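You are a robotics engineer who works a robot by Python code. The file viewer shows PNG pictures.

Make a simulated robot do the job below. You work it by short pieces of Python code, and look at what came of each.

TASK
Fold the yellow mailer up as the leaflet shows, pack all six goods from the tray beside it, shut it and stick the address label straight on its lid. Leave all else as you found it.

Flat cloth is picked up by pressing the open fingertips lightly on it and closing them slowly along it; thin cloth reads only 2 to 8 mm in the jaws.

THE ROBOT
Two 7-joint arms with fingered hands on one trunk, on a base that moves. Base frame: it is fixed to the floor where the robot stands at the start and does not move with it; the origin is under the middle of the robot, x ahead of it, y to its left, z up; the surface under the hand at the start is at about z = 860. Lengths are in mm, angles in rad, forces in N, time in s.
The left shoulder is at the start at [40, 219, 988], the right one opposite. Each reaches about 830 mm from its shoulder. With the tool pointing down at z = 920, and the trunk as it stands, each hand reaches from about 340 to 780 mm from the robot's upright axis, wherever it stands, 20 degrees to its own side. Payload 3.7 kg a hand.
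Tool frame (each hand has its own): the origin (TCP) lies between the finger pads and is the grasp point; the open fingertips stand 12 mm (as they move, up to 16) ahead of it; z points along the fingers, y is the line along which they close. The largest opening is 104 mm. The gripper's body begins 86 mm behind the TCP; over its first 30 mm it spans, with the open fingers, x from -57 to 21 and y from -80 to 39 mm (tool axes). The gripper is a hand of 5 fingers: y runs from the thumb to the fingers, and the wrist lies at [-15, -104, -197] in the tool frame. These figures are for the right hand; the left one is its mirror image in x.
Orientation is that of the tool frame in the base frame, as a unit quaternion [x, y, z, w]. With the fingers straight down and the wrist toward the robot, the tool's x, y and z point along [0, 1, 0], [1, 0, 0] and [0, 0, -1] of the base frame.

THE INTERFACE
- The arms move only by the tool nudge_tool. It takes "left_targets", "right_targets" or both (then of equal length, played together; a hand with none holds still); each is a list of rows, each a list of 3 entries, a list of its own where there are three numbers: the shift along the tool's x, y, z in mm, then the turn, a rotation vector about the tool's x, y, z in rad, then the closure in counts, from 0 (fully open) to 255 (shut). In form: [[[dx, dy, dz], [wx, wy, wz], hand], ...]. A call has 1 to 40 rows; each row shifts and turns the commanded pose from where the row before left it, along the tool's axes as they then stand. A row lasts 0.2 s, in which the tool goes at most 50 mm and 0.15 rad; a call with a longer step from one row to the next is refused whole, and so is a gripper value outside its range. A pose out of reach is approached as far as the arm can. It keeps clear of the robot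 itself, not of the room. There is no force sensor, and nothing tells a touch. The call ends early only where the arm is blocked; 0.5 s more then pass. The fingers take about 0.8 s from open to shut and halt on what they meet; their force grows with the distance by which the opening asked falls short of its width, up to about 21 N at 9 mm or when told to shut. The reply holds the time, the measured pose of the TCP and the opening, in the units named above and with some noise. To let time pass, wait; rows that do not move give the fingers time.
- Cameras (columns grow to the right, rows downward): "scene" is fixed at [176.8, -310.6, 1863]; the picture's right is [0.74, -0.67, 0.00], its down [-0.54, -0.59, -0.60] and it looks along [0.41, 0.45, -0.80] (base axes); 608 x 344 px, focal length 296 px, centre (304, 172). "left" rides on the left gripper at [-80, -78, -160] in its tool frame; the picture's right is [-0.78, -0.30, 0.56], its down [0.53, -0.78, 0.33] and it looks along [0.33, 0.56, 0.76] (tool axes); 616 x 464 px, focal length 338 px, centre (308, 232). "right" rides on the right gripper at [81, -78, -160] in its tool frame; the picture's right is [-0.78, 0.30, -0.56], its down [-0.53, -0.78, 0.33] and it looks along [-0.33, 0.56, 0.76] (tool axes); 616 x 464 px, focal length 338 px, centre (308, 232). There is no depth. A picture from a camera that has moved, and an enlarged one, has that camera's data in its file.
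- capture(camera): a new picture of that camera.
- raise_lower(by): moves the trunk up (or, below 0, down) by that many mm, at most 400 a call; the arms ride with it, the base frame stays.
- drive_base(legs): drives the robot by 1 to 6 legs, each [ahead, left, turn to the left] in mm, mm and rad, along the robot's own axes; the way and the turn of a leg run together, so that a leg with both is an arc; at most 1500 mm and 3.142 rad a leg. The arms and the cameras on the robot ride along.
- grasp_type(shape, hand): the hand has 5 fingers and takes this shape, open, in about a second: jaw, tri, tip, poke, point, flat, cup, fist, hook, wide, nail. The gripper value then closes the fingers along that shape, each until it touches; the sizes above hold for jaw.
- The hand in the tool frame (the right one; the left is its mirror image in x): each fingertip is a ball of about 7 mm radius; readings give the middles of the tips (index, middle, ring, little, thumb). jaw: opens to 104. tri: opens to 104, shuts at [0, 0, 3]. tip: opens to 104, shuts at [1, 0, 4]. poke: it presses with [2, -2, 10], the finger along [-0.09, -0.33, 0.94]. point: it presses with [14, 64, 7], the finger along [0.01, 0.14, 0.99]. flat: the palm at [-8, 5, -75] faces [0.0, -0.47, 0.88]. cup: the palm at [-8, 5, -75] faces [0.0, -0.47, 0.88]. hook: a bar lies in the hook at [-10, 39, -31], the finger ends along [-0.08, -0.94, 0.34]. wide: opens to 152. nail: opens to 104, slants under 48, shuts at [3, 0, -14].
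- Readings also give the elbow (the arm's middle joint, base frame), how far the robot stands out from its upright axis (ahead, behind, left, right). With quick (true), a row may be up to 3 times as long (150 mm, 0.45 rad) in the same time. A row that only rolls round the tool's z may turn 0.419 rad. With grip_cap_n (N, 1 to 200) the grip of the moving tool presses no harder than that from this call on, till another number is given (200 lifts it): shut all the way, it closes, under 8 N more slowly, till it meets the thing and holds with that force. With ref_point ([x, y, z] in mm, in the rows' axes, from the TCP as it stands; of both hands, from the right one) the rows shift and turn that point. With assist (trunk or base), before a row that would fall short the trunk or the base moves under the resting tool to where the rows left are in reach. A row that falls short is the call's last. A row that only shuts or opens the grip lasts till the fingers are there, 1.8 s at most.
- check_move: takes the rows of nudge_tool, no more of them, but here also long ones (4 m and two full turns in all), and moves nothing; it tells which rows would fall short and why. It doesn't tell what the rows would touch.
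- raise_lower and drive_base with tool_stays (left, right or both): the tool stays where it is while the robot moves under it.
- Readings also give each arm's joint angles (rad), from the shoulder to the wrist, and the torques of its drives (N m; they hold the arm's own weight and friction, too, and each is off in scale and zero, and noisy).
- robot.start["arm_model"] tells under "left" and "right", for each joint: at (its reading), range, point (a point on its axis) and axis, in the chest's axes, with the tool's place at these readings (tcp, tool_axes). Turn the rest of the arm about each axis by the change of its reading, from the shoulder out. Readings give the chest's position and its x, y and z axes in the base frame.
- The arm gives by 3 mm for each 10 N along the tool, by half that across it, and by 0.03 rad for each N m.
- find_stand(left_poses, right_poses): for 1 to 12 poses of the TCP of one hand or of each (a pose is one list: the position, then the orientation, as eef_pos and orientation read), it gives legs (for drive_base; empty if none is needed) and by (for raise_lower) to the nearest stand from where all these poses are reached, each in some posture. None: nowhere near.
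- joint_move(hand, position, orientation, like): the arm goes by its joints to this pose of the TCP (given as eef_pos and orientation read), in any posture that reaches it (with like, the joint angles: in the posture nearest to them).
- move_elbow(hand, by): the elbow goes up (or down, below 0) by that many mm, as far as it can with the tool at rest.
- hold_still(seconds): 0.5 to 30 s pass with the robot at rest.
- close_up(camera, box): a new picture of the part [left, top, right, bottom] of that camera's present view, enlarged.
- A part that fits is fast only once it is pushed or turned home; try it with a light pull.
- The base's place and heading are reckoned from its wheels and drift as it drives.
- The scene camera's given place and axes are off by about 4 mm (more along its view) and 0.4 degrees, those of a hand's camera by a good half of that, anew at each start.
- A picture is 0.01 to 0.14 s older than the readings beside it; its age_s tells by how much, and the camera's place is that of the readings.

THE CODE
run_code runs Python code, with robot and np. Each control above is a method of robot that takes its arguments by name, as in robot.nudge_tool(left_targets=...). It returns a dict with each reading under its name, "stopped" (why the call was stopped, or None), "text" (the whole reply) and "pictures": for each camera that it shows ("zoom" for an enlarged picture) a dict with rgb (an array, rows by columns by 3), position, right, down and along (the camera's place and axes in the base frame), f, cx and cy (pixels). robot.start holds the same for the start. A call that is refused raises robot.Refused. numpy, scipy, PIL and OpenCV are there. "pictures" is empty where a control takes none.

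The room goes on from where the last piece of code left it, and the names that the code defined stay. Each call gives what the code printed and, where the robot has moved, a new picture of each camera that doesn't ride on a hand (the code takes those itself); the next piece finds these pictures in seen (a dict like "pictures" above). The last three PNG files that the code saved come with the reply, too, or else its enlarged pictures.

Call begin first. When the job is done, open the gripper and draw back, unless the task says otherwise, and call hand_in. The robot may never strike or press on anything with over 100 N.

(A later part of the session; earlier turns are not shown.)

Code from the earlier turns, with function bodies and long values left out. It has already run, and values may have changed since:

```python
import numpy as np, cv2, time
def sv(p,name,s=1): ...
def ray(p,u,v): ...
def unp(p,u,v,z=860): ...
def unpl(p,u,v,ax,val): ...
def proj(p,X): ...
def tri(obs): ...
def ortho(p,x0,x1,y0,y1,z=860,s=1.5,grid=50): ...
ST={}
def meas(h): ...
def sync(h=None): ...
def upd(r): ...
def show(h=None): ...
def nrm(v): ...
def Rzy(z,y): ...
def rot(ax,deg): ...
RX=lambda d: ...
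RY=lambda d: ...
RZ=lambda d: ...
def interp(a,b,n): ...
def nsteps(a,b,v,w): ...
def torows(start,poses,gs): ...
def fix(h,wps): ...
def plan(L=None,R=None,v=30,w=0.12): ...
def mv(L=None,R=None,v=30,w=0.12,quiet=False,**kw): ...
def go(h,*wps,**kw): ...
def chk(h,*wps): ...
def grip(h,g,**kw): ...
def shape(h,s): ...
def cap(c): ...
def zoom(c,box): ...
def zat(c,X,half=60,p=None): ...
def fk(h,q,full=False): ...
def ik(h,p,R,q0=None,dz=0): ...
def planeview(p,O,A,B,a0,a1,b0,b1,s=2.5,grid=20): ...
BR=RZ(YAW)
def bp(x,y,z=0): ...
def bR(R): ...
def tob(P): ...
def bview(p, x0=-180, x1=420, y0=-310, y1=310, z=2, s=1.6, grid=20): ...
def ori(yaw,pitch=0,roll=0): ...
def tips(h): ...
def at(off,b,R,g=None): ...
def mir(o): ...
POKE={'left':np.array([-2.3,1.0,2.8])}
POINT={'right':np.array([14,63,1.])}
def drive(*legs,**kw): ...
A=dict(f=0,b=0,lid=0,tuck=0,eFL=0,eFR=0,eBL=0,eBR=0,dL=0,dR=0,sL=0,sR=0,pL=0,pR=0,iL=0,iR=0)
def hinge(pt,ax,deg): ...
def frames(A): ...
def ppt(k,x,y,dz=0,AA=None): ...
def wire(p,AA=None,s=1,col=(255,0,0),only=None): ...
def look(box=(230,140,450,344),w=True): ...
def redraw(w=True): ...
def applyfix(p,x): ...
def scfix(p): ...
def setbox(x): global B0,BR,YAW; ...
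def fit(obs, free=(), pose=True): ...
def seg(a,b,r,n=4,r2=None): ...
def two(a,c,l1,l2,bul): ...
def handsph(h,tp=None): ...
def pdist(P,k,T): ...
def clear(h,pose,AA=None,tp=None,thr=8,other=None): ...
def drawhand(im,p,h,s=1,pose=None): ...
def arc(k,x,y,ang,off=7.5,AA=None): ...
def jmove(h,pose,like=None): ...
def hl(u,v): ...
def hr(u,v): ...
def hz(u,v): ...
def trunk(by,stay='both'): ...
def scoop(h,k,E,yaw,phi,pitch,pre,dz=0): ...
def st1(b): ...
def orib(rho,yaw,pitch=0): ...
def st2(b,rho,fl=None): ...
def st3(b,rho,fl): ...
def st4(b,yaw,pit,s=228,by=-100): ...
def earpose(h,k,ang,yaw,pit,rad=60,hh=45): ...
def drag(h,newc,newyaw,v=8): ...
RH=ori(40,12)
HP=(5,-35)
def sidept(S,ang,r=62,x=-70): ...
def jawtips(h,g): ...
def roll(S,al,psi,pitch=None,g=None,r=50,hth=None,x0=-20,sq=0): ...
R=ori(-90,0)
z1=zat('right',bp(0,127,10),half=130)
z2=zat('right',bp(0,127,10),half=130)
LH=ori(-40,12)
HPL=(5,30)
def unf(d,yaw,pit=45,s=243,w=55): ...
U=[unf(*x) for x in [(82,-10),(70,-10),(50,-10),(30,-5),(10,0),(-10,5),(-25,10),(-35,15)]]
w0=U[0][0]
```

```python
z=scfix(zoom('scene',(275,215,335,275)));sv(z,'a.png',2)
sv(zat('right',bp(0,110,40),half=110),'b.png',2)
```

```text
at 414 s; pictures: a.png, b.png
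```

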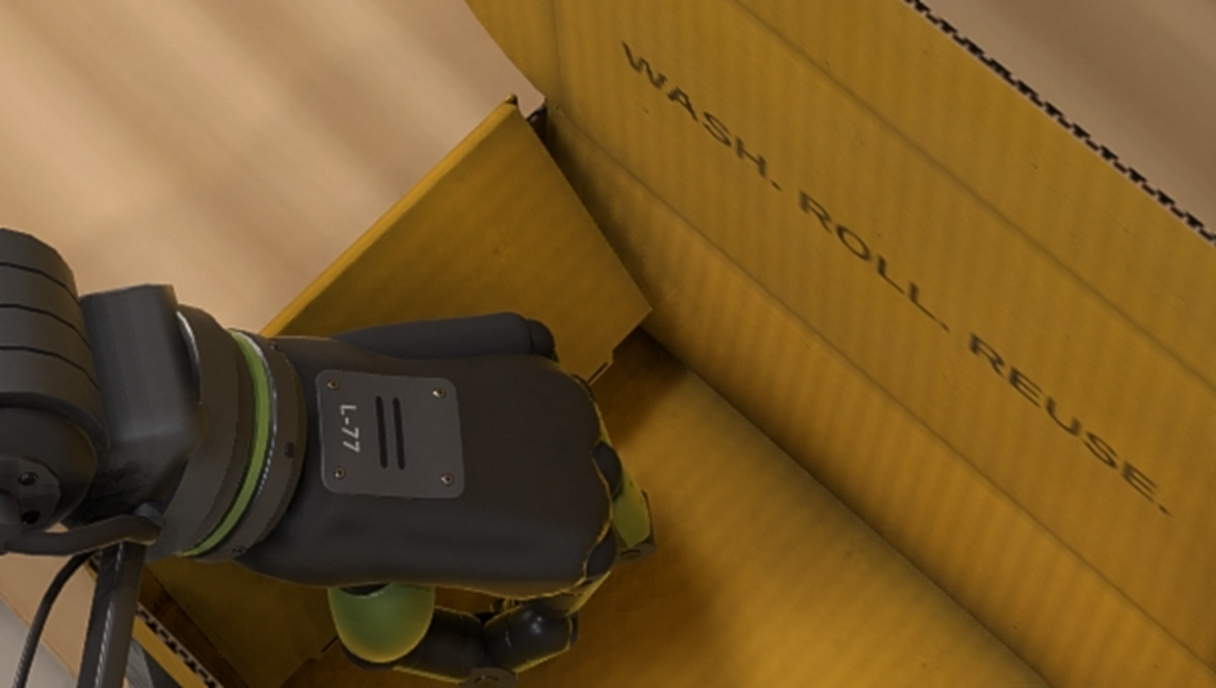

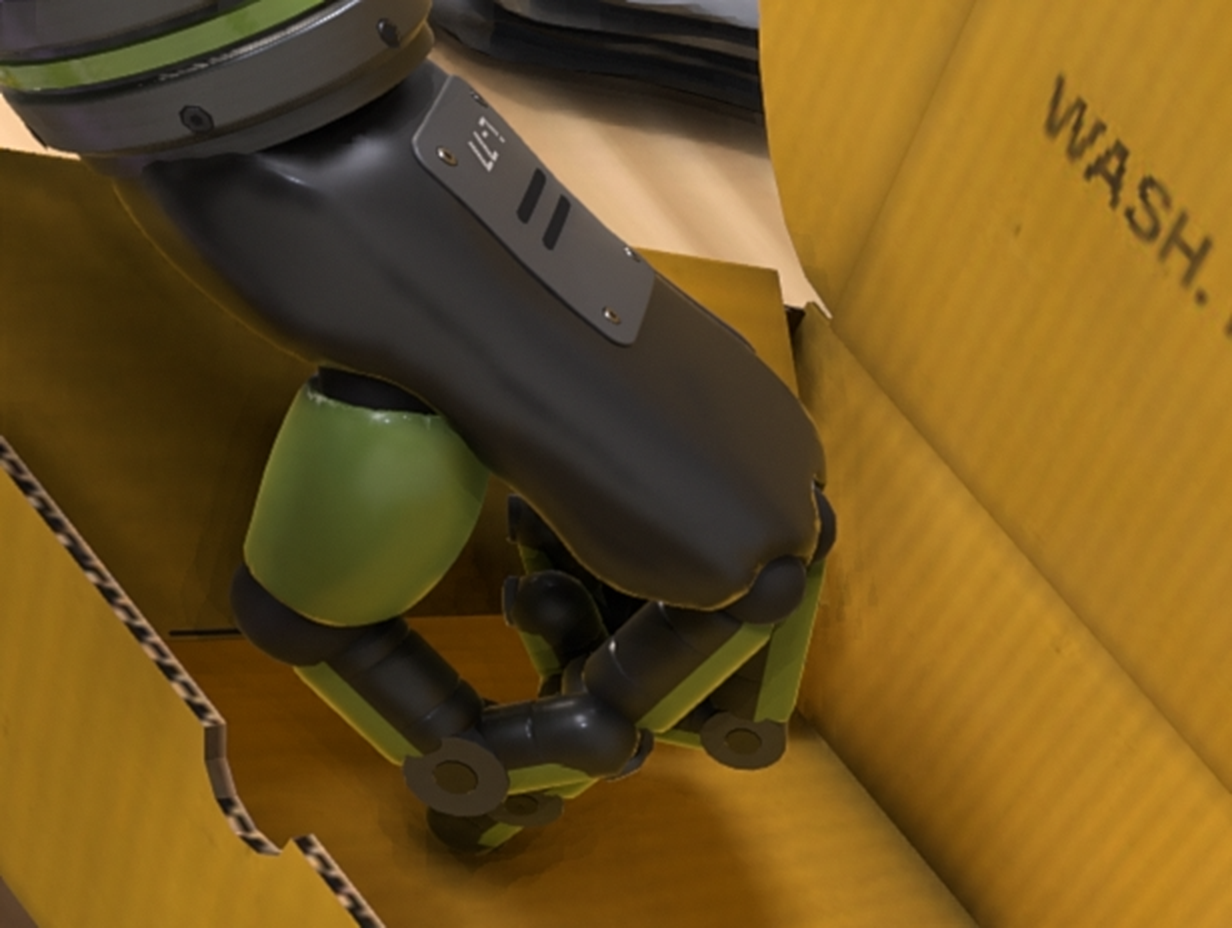

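```python
A.update(sL=86,pL=50,iL=80)
go('left',at(POKE['left'],HPL+(130,),LH),v=15)
tg=(bp(-40,130,200),ori(-75,10))
go('left',(bp(-30,80,190),LH))
q,e=ik('left',*tg,q0=[1.2,1.1,-1.2,1.8,1.8,-1.1,-0.6]);print(q,e);jmove('left',tg,q)
shape('left','jaw');grip('left',60)
shape('right','poke');POKE['right']=np.array(ST['right_fingertips'][0])
go('right',at(POKE['right'],(-25,-60,150),RH),at(POKE['right'],HP+(120,),RH),at(POKE['right'],HP+(18,),RH));go('right',at(POKE['right'],HP+(1,),RH),v=5)
go('left',(bp(-15,110,130),ori(-90,8),70))
look((210,150,430,344))
```

```text
left p [402.  -57.1 992.6] err [-0.8 -1.   0. ] rot [ 0.001 -0.001 -0.005] w 0.0 q [ 0.59  0.05 -0.3   1.92 -2.66  1.61  3.  ] el [107. 115. 951.]
left p [ 374.5  -14.6 1048.9] err [ 0.4  1.  -1.1] rot [ 0.001 -0.001 -0.005] w 0.0 q [ 0.67  0.07 -0.17  2.05 -2.57  1.83  3.01] el [126. 125. 968.]
[ 1.325  0.908 -1.134  1.75   1.866 -1.112 -0.545] 0.00037030887608519405
left p [ 361.    33.8 1059.7] err [ 0.5  0.3 -0.3] rot [-0.     0.001  0.003] w 0.0 q [ 1.27  0.89 -1.06  1.76  1.82 -1.14 -0.52] el [ 108.  341. 1154.]
right p [ 416.9 -128.3  880.1] err [ 0.2  2.4 -1.6] rot [-0.003 -0.001 -0.003] w 0.0 q [ 1.16  0.64 -1.52  1.75  0.7  -0.7   0.69] el [ 195. -501. 1098.]
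right p [ 419.3 -127.3  873. ] err [2.6 3.4 8.3] rot [ 0.006 -0.01  -0.001] w 0.0 q [ 1.13  0.63 -1.51  1.73  0.68 -0.67  0.68] el [ 194. -500. 1091.]
left p [386.2  14.7 988.7] err [-0.7 -0.7 -1.3] rot [ 0.001  0.001 -0.002] w 74.5 q [ 1.22  0.7  -1.12  1.47  1.89 -1.25 -0.92] el [ 145.  300. 1122.]
at 433 s; pictures: scene, h.png, a.png
```

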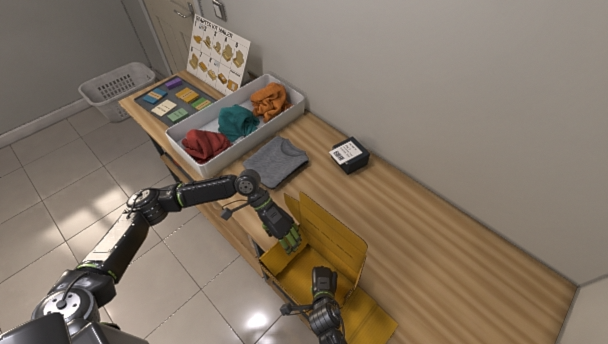

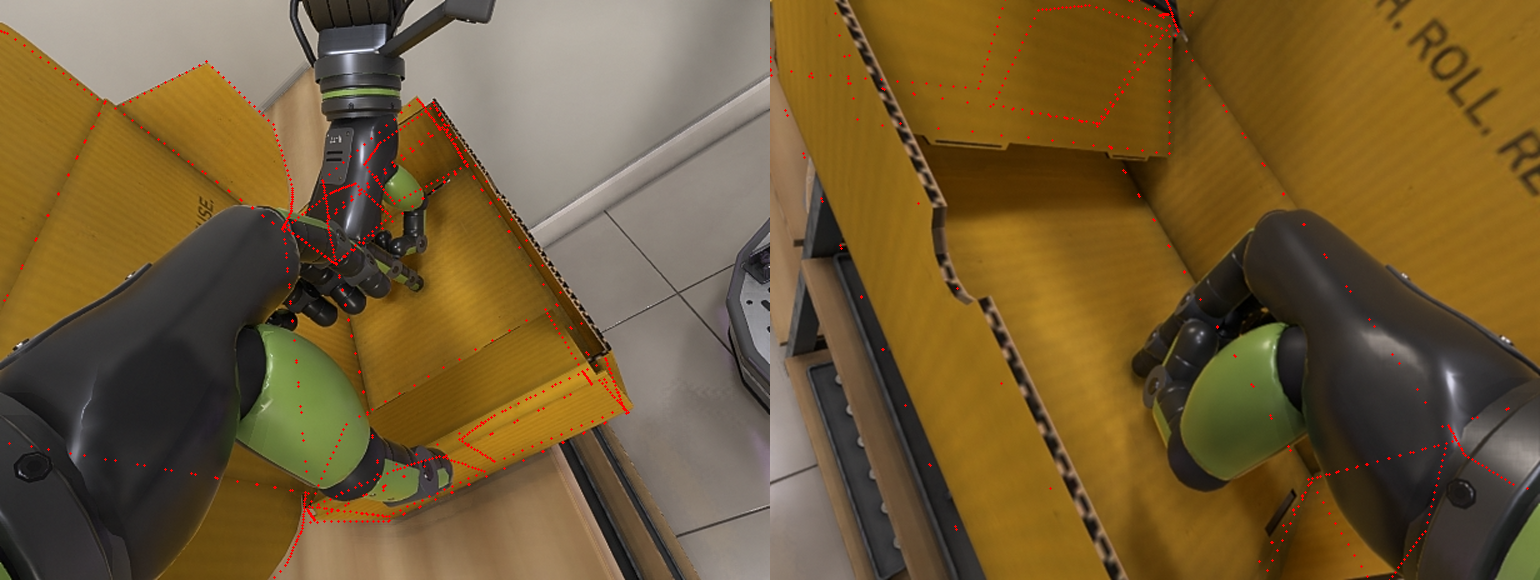

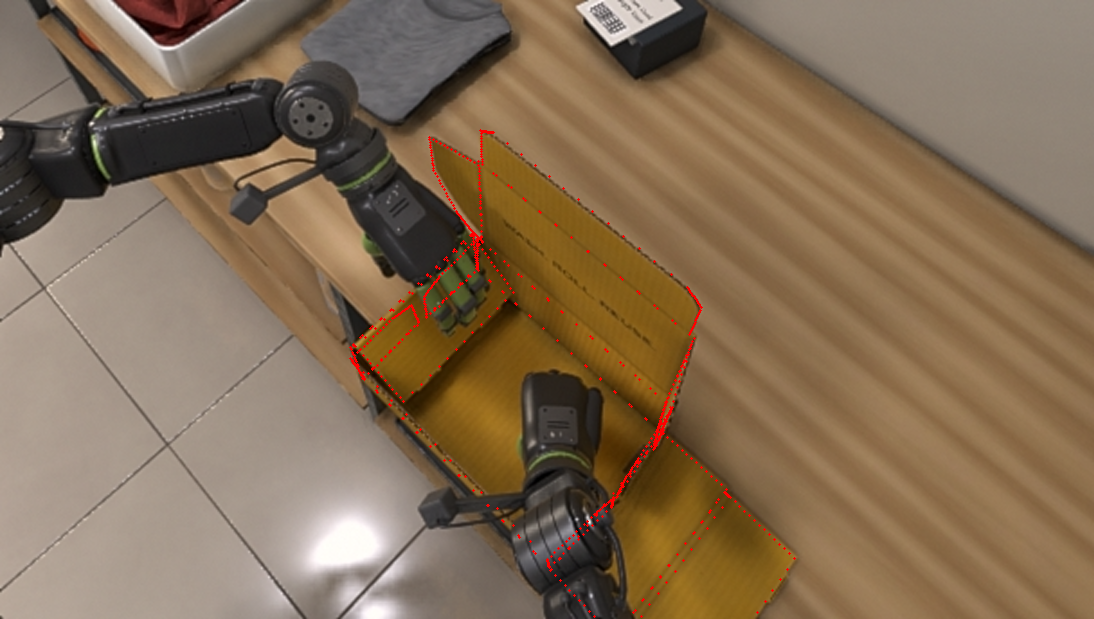

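```python
RB2=[roll('L',90,psi,r=r_,hth=h_,x0=-14,sq=sq) for psi,r_,h_,sq in [(120,56,55,-8),(135,57,44,-3),(150,58,33,0),(165,58,26,0),(175,58,24,1)]]
for w_,a,tp,pi in RB2: print(tob(w_[0]).round(),round(pi),round(w_[2]),clear('left',w_,a,tp))
go('left',RB2[0][0],v=15);go('left',*[x[0] for x in RB2[1:]],v=4,w=0.05)
R=ori(-90,0);go('left',(bp(-14,130,27),R,255),v=2);grip('left',255);print(ST['left_fingertips'],ST['left_width'],tips('left').round())
z1=zat('right',bp(0,127,10),half=110)
go('left',(bp(-14,131,17),R,255),v=2);print(ST['left_fingertips'],ST['left_width'],tips('left').round(),ST['left_joint torques'])
z2=zat('right',bp(0,127,10),half=110);sv(np.hstack([z1['rgb'],z2['rgb']]),'b.png',1.4)
sv(zat('left',bp(-80,130,70),half=80),'c.png',1.5)
```

```text
[-14. 112.  63.] 6 106 iL:f10
[-14. 113.  50.] 4 134 eFL:thumb6 sL:thumb4 iL:f10
[-14. 116.  39.] 4 165 eFL:thumb3 sL:thumb1 iL:f10
[-14. 122.  31.] 2 197 eFL:thumb3 sL:thumb1 iL:f10
[-14. 126.  28.] 0 223 eFL:thumb2 sL:thumb-1 iL:f10
left p [387.7  17.4 923.3] err [-0.  -0.3  0.1] rot [-0.004  0.002  0.004] w 60.9 q [ 1.12  0.68 -1.17  1.42  1.84 -1.17 -1.02] el [ 140.  295. 1099.]
left p [387.3  34.5 890.8] err [0.6 2.7 2.9] rot [-0.002 -0.002  0.   ] w 18.0 q [ 1.12  0.66 -1.23  1.4   1.74 -1.18 -1.  ] el [ 143.  291. 1100.]
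left p [387.2  34.3 890.9] err [ 0.7 -1.1  3.9] rot [ 0.    -0.002  0.002] w 14.8 q [ 1.12  0.67 -1.22  1.39  1.75 -1.18 -1.01] el [ 146.  292. 1098.]
[[-5.9, 11.9, 3.2], [10.9, 11.3, 2.0], [26.3, 12.1, 0.8], [42.8, 13.2, -12.2], [-0.8, -6.6, -0.3]] 14.8 [[-19. 117.  28.]
 [ -2. 118.  29.]
 [ 13. 117.  30.]
 [ 29. 116.  43.]
 [-14. 135.  31.]]
left p [387.5  35.1 889.5] err [ 1.1 -1.3 12.5] rot [-0.01  -0.008 -0.004] w 15.4 q [ 1.11  0.66 -1.21  1.38  1.76 -1.18 -1.03] el [ 139.  287. 1097.]
[[-6.0, 12.0, 2.4], [10.6, 12.8, 1.7], [27.3, 13.4, -0.8], [42.8, 13.2, -12.2], [-0.8, -6.6, -0.3]] 15.4 [[-19. 118.  27.]
 [ -2. 117.  28.]
 [ 14. 116.  31.]
 [ 30. 116.  42.]
 [-14. 136.  30.]] [5.09, 1.84, -0.41, 0.01, -1.56, 0.23, -0.33]
at 441 s; pictures: scene, b.png, c.png
```

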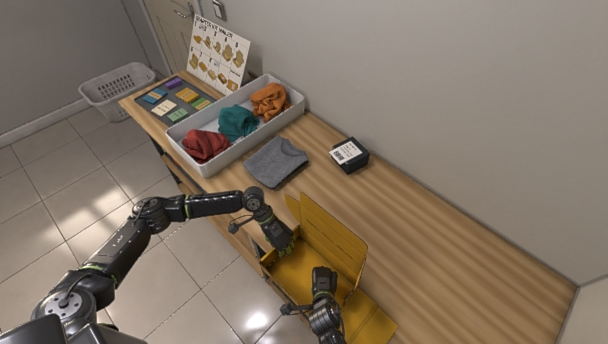

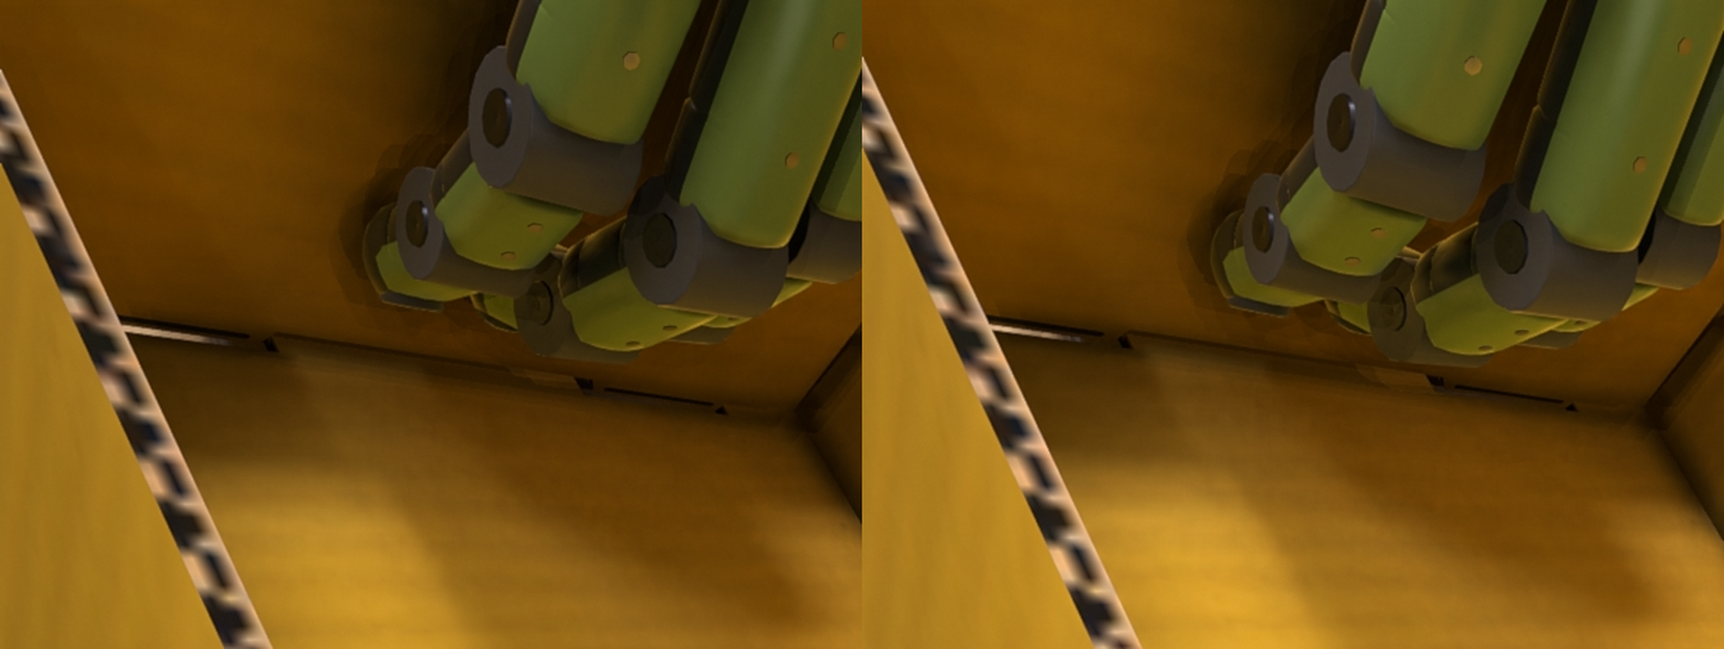

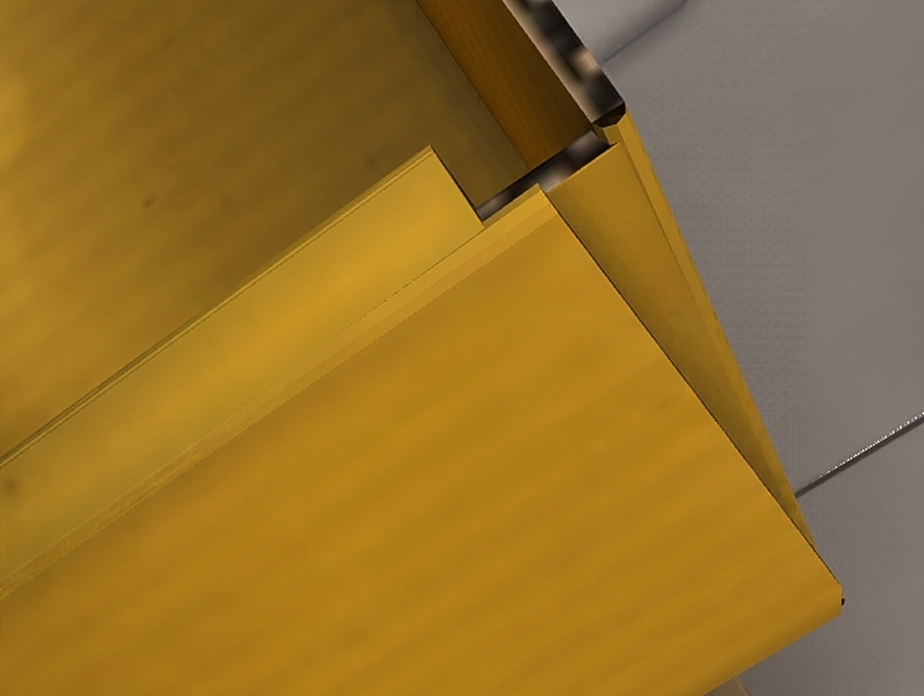

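```python
A.update(sL=90,pL=80,iL=100)
go('left',(bp(-14,130,27),R,255),v=3,grip_cap_n=9)
for x_,yaw,pit in [(-55,10,35),(-55,25,40),(-50,15,45),(-60,30,35)]:
    w_=at(POKE['right'],(x_,128,91),ori(yaw,pit));print(x_,yaw,pit,clear('right',w_,other=meas('left')),chk('right',at(POKE['right'],(-30,-40,140),RH),at(POKE['right'],(x_-30,110,130),ori(yaw,pit)),w_)[:100])
```

```text
left p [387.3  35.4 889.8] err [0.8 0.  2.8] rot [-0.004 -0.    -0.004] w 14.7 q [ 1.11  0.66 -1.21  1.38  1.75 -1.18 -1.02] el [ 139.  287. 1097.]
-55 10 35 eFL:f04 sL:f03 pL:f00 iL:f00 hand:f1-palm13 every row is in reach
right fingertips at the last pose, as now bent (base frame): [[335.0, 31.0, 95
-55 25 40 eFL:f04 sL:f03 pL:f0-1 iL:f0-1 hand:f1-palm14 every row is in reach
right fingertips at the last pose, as now bent (base frame): [[335.0, 28.0, 94
-50 15 45 f:thumb7 eFL:f03 sL:f02 pL:f0-2 iL:f0-2 hand:f1-palm16 every row is in reach
right fingertips at the last pose, as now bent (base frame): [[340.0, 30.0, 94
-60 30 35 eFL:f06 sL:f05 pL:f00 iL:f00 hand:f1-palm13 every row is in reach
right fingertips at the last pose, as now bent (base frame): [[331.0, 26.0, 95
at 442 s; pictures: scene
```

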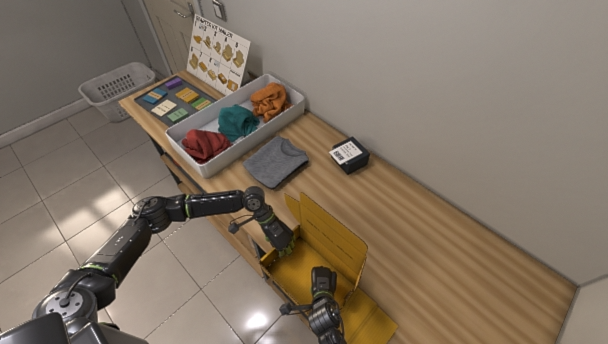

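```python
RS=ori(20,35)
go('right',at(POKE['right'],HP+(60,),RH),at(POKE['right'],(-30,-35,130),RH),at(POKE['right'],(-75,60,125),RS),at(POKE['right'],(-68,127,108),RS),v=22)
go('right',at(POKE['right'],(-52,127.5,98),RS),v=5);print(ST['right_fingertips'][0],tips('right')[0])
look((250,190,370,290))
```

```text
right p [331.8  26.1 970. ] err [ 1.6  0.6 -0.4] rot [-0.003  0.001  0.001] w 0.0 q [ 1.01  0.15 -1.53  1.97 -0.2  -1.46  1.36] el [ 208. -356. 1037.]
right p [344.9  27.8 961.4] err [-1.2  0.7  1. ] rot [-0.003  0.001  0.001] w 0.0 q [ 1.01  0.16 -1.54  1.92 -0.2  -1.4   1.38] el [ 209. -359. 1039.]
[2.8, -0.5, 2.8] [-55.831 128.445  98.81 ]
at 448 s; pictures: scene, h.png, a.png
```

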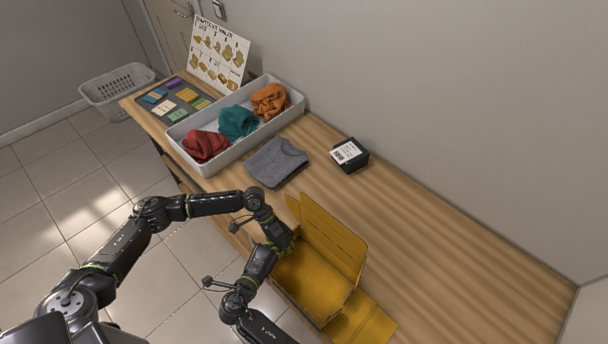

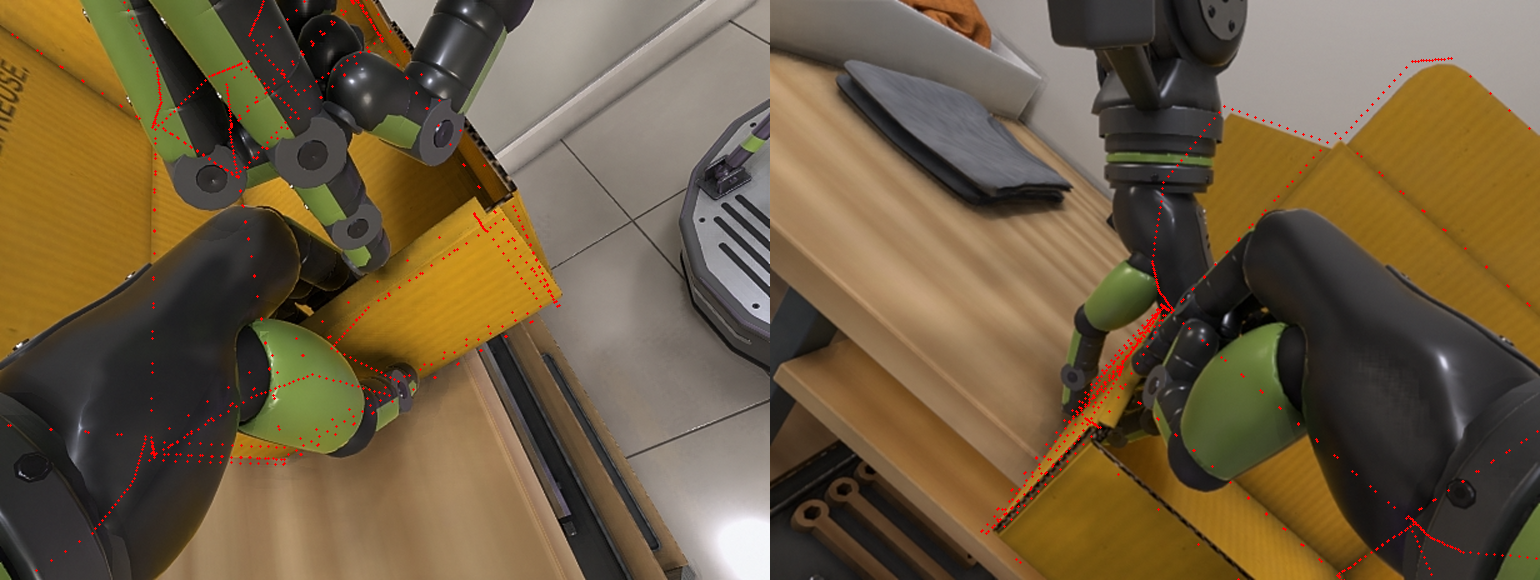

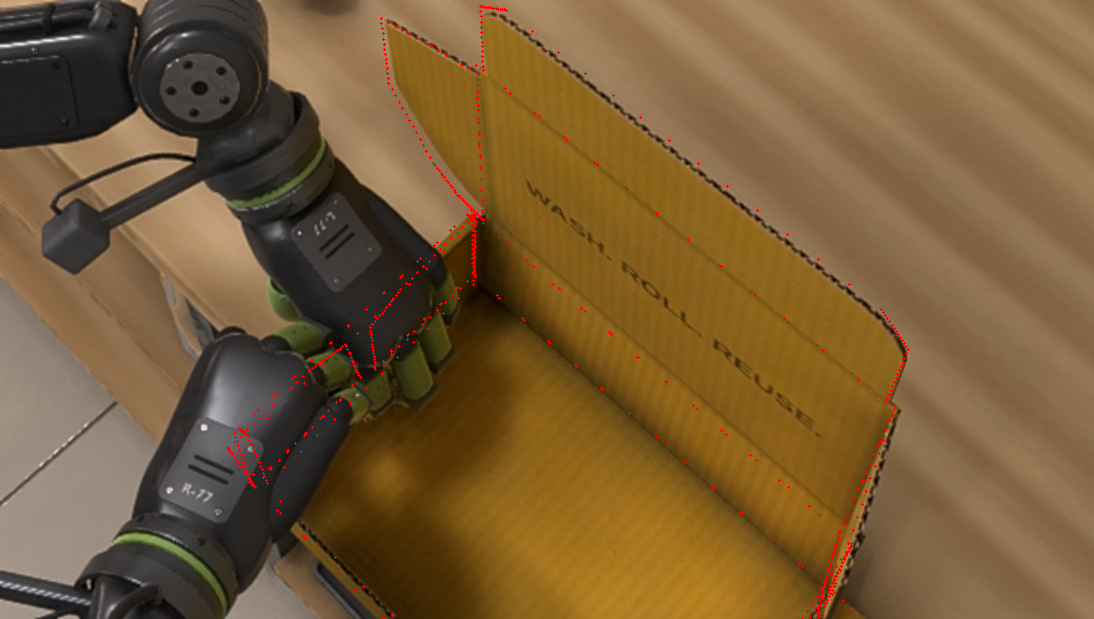

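```python
z1=zat('right',bp(-70,128,85),half=60);z2=zat('left',bp(-65,128,88),half=90)
def mark(p,pts,s=1,im=None):
    im=cv2.resize(p['rgb'],None,fx=s,fy=s,interpolation=cv2.INTER_CUBIC) if im is None else im
    for X in pts:
        q=proj(p,X)*s;cv2.drawMarker(im,(int(q[0]),int(q[1])),(0,255,0),cv2.MARKER_CROSS,10,1)
    return im
t=tips('right')[0];pts=[bp(*t),bp(t[0],t[1],82),bp(-84,125.5,82),bp(-84,134.5,82)]
sv(np.hstack([mark(z1,pts,1.4),mark(z2,pts,1.4)]),'b.png')
```

```text
at 448 s; pictures: b.png
```

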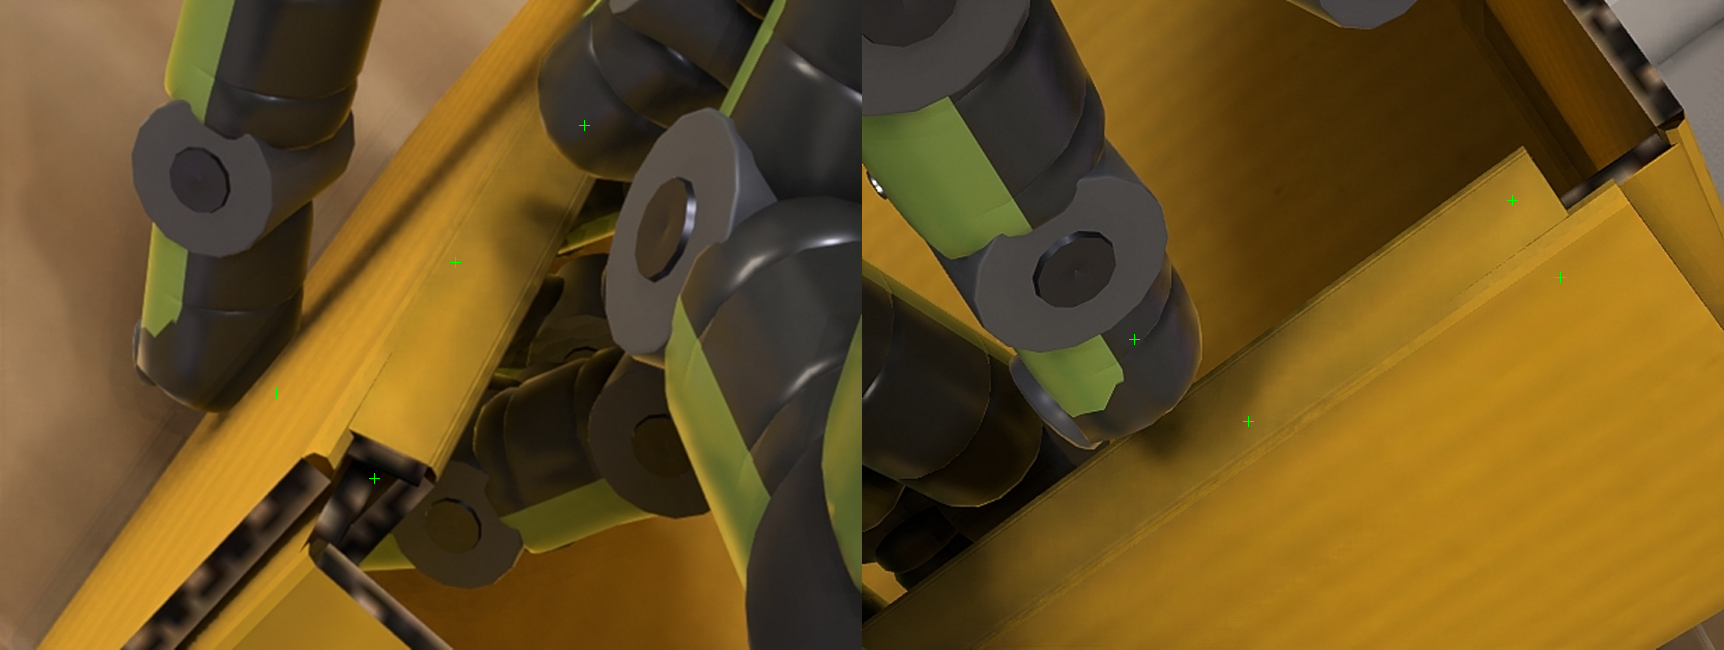

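```python
for nm,a,b in [('inner',(432,468),(1523,150)),('outer',(352,432),(1567,213)),('wall top',(305,456),(1620,190)),('ball',(603,112),(1138,372))]:
    X,e=tri([(z1,a[0]/1.4,a[1]/1.4),(z2,(b[0]-862)/1.4,b[1]/1.4)]);print(nm,tob(X).round(1),e)
```

```text
inner [-86.7 124.3  86.6] [12.2, 10.2]
outer [-86.7 130.1  84.5] [13.9, 11.8]
wall top [-91.  131.5  84.2] [9.1, 7.6]
ball [-54.  128.9  98.4] [14.8, 14.8]
at 448 s; pictures: none, as the robot has not moved
```

```python
ims=[]
for z_ in (91,86,81):
    go('right',at(POKE['right'],(-50,125.5,z_),RS),v=2);print(ST['right_fingertips'][0],tips('right')[0],tips('left')[[0,4]].round(1).tolist(),ST['left_width'])
    ims.append(zat('right',bp(-70,128,85),half=50)['rgb'])
sv(np.hstack(ims),'b.png')
sv(zoom('scene',(275,225,325,270)),'a.png',1.5)
```

```text
right p [349.   25.8 953. ] err [ 0.8  0.5 -0.4] rot [-0.003  0.001  0.001] w 0.0 q [ 1.    0.17 -1.54  1.9  -0.21 -1.38  1.39] el [ 210. -360. 1036.]
[2.8, -0.5, 2.8] [-51.885 126.156  90.41 ] [[-17.7, 118.0, 26.0], [-13.5, 137.0, 28.4]] 14.2
right p [349.   26.  949.6] err [0.8 0.7 1.2] rot [-0.001  0.001  0.004] w 0.0 q [ 1.    0.17 -1.55  1.9  -0.22 -1.38  1.39] el [ 206. -361. 1033.]
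[1.5, 1.0, 3.4] [-49.952 125.686  87.385] [[-17.8, 118.0, 26.0], [-13.6, 137.0, 28.4]] 14.2
right p [347.4  26.1 948.6] err [-0.8  0.8  5.2] rot [ 0.003 -0.004  0.004] w 0.0 q [ 0.99  0.17 -1.55  1.9  -0.23 -1.37  1.4 ] el [ 207. -363. 1031.]
[1.6, 1.9, 3.8] [-50.66  126.336  86.597] [[-18.0, 118.0, 26.0], [-14.1, 137.4, 28.3]] 13.9
at 451 s; pictures: scene, b.png, a.png
```

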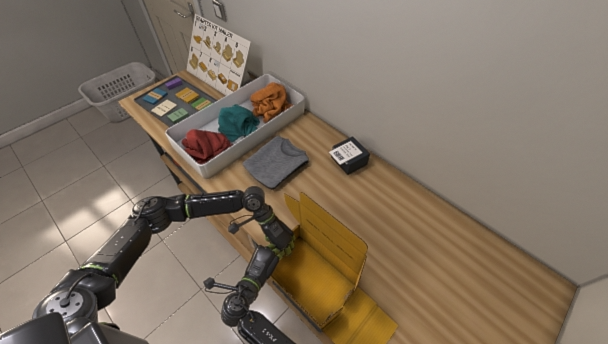

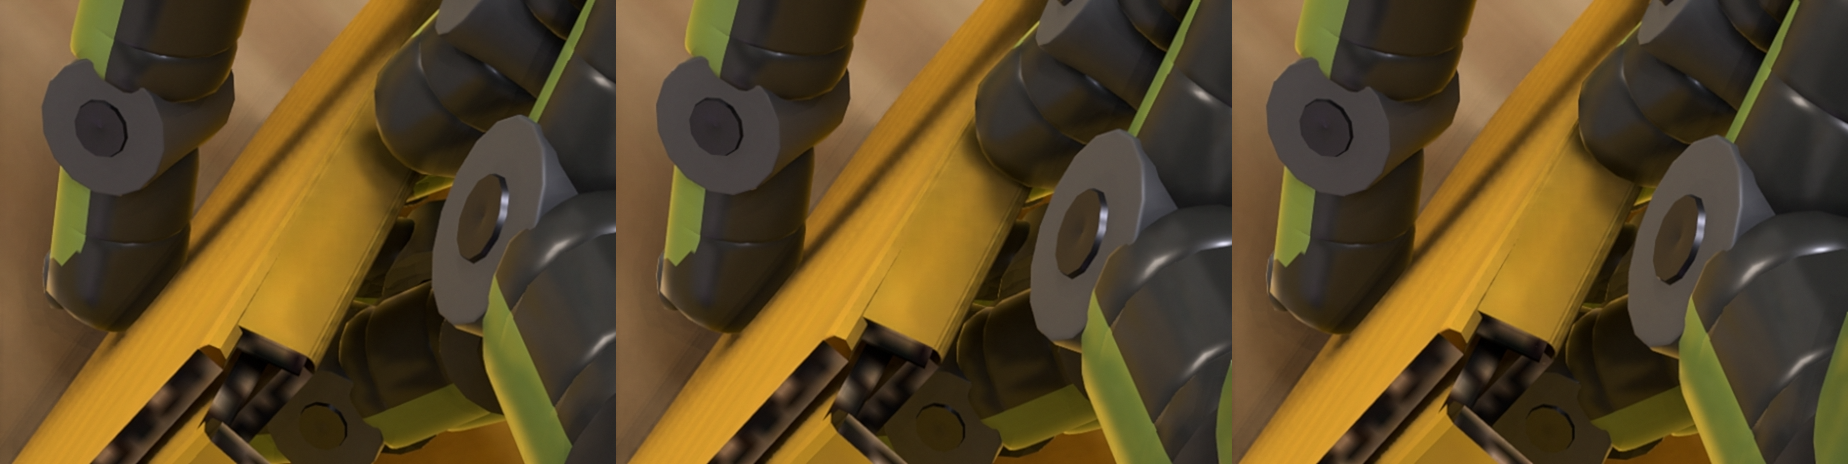

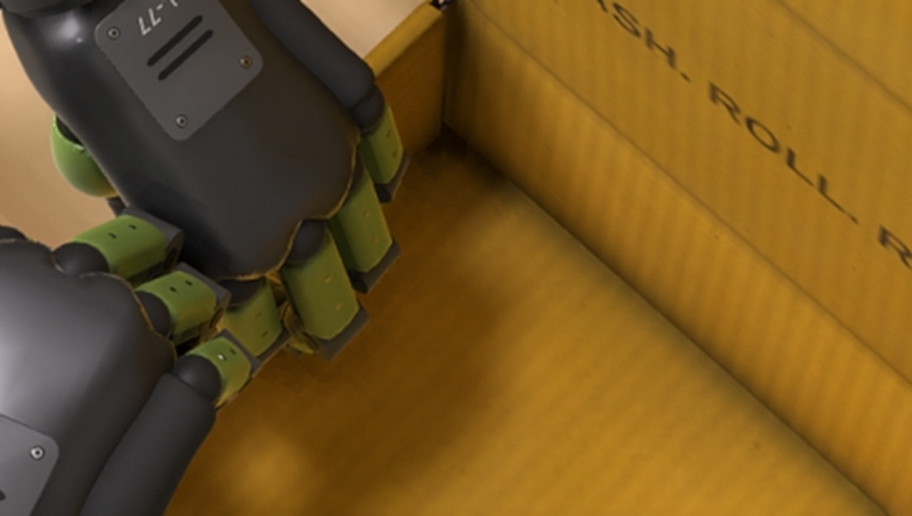

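```python
ims=[]
go('right',at(POKE['right'],(-49,124.5,77),RS),v=2);print(ST['right_fingertips'][0],tips('right')[0],ST['right_joint torques'])
ims.append(zat('right',bp(-70,128,85),half=50)['rgb'])
go('left',(bp(-14,129,29),R,232),v=2);print(tips('left')[[0,4]].round(1).tolist(),ST['left_width'],tips('right')[0])
ims.append(zat('right',bp(-70,128,85),half=50)['rgb'])
go('left',(bp(-14,128,29),R,215),v=2);print(tips('left')[[0,4]].round(1).tolist(),ST['left_width'],tips('right')[0])
ims.append(zat('right',bp(-70,128,85),half=50)['rgb'])
sv(np.hstack(ims),'b.png')
```

```text
right p [348.7  25.6 949.1] err [-0.6  1.3  9.7] rot [ 0.008 -0.008  0.006] w 0.0 q [ 0.98  0.18 -1.55  1.89 -0.24 -1.36  1.4 ] el [ 205. -361. 1030.]
[1.9, 0.0, 2.8] [-51.494 125.302  86.831] [6.42, 1.69, -0.27, -1.23, 1.63, -0.68, -0.29]
left p [387.6  35.5 889.3] err [1.1 1.1 0.3] rot [-0.     0.002 -0.004] w 13.8 q [ 1.12  0.66 -1.22  1.38  1.75 -1.18 -1.01] el [ 143.  287. 1096.]
[[-17.9, 117.3, 26.7], [-13.5, 137.4, 28.1]] 13.8 [-50.598 125.035  87.865]
left p [386.5  33.9 890.7] err [-0.1  0.5  1.7] rot [-0.     0.002 -0.002] w 14.0 q [ 1.12  0.66 -1.22  1.39  1.74 -1.18 -1.  ] el [ 143.  287. 1096.]
[[-19.2, 114.3, 26.5], [-13.8, 138.5, 28.2]] 14.0 [-50.293 125.006  87.96 ]
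at 455 s; pictures: scene, b.png
```

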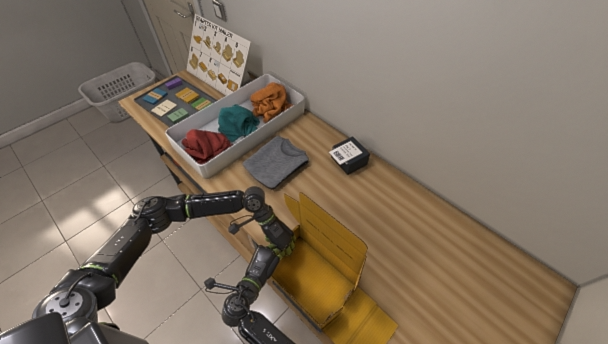

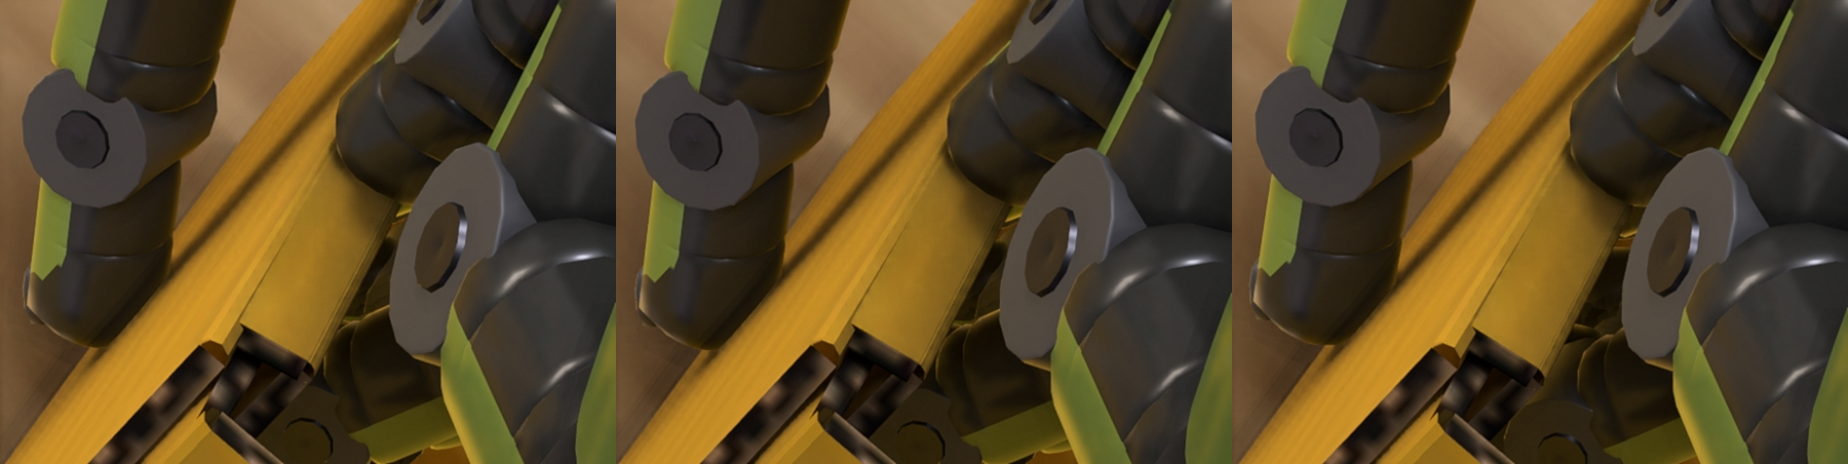

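```python
go('left',(bp(-14,128,29),R,170),v=2,grip_cap_n=200)
go('right',at(POKE['right'],(-49,124.5,100),RS),v=3)
ims=[zat('right',bp(-70,128,85),half=50)['rgb']]
go('right',at(POKE['right'],(-68,127,110),RS),at(POKE['right'],(-75,60,125),RS),at(POKE['right'],(-30,-35,130),RH),at(POKE['right'],HP+(100,),RH),at(POKE['right'],HP+(20,),RH),v=25)
ims.append(zat('right',bp(0,127,10),half=110)['rgb'])
go('left',(bp(-12,128,110),R,150),v=15)
robot.hold_still(seconds=10)
z2=zat('right',bp(0,127,10),half=110);ims.append(z2['rgb'])
sv(np.hstack(ims),'b.png');sv(zat('right',bp(0,127,5),half=70),'c.png',2)
```

```text
left p [387.2  33.1 890.2] err [ 0.6 -0.3  1.2] rot [-0.     0.002 -0.002] w 35.5 q [ 1.12  0.66 -1.22  1.39  1.74 -1.18 -1.  ] el [ 145.  285. 1096.]
right p [349.7  24.3 961.9] err [ 0.4 -0.  -0.5] rot [-0.003  0.001  0.001] w 0.0 q [ 1.02  0.17 -1.53  1.93 -0.19 -1.4   1.38] el [ 216. -361. 1039.]
right p [ 417.8 -132.3  882.8] err [ 1.1 -1.6 -0.9] rot [ 0.005 -0.003  0.002] w 0.0 q [ 1.18  0.65 -1.54  1.76  0.71 -0.67  0.69] el [ 197. -507. 1106.]
left p [390.2  33.3 969.8] err [ 1.6 -0.2 -0.2] rot [-0.     0.002 -0.002] w 43.6 q [ 1.25  0.69 -1.18  1.46  1.8  -1.3  -0.89] el [ 146.  298. 1129.]
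at 473 s; pictures: scene, b.png, c.png
```

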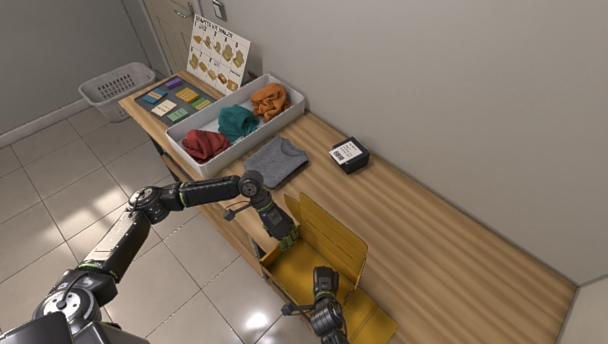

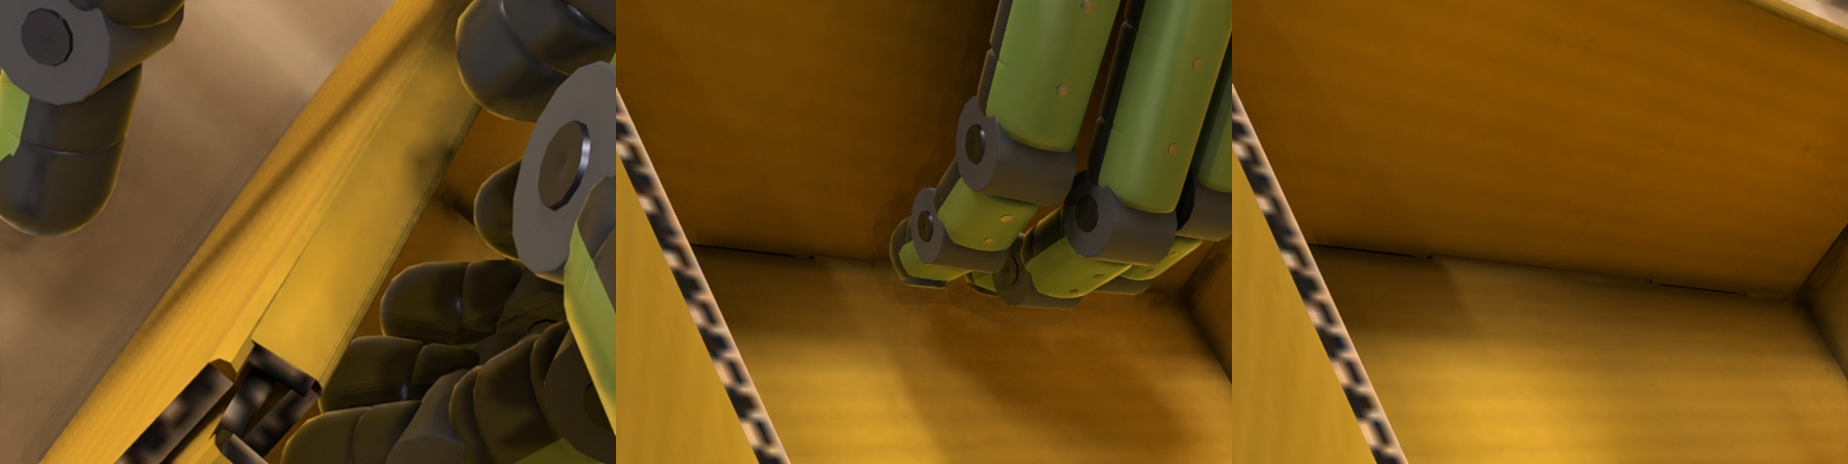

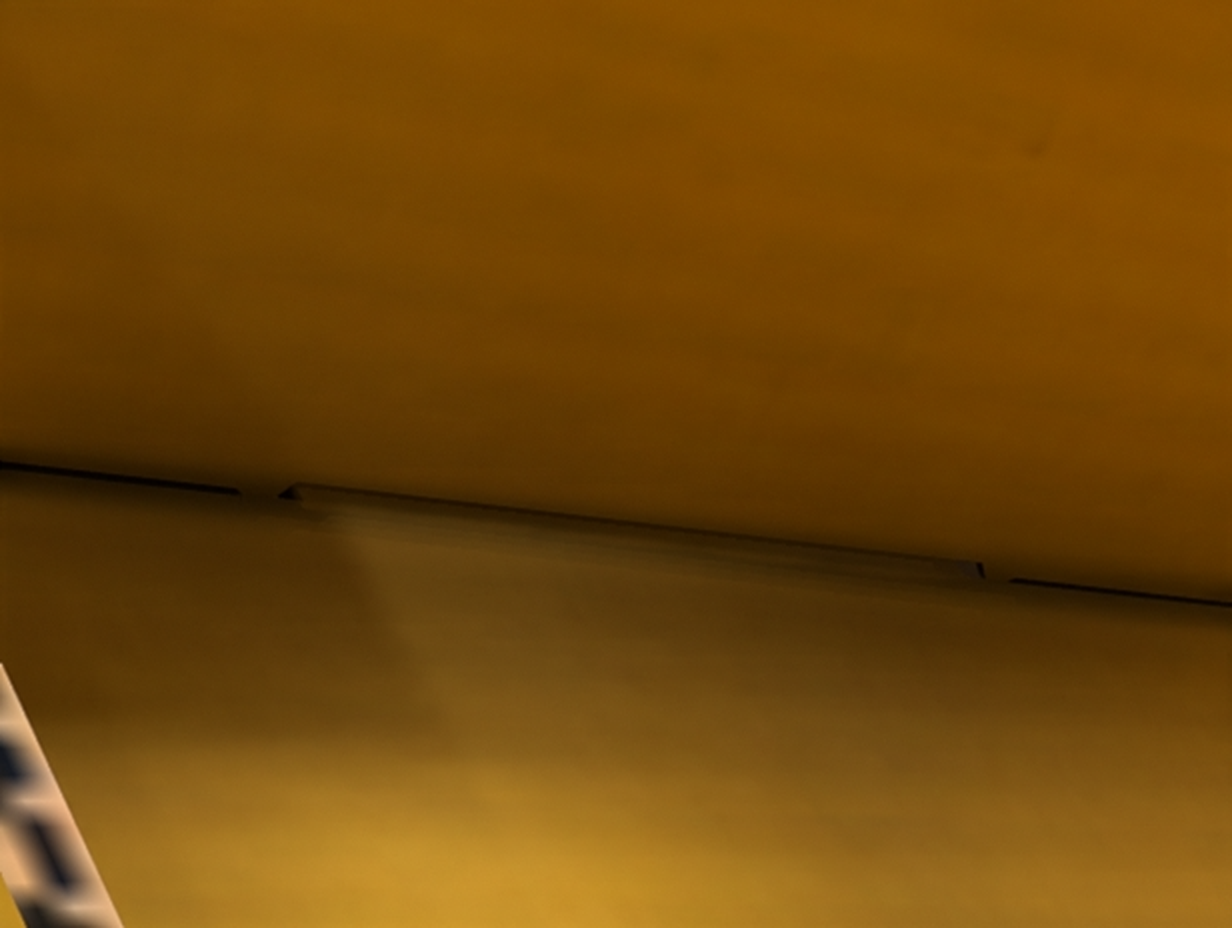

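```python
bx_=None
pp=cap('right');u,v=proj(pp,bp(-25,125,3));box1=[u-25,v-19,u+25,v+19];u,v=proj(pp,bp(38,125,3));box2=[u-25,v-19,u+25,v+19]
def br(im): return np.clip(im.astype(float)*2.2,0,255).astype(np.uint8)
a1=[br(zoom('right',b)['rgb']) for b in (box1,box2)]
robot.hold_still(seconds=30)
a2=[br(zoom('right',b)['rgb']) for b in (box1,box2)]
sv(np.vstack([np.hstack(a1),np.hstack(a2)]),'b.png')
```

```text
at 503 s; pictures: scene, b.png
```

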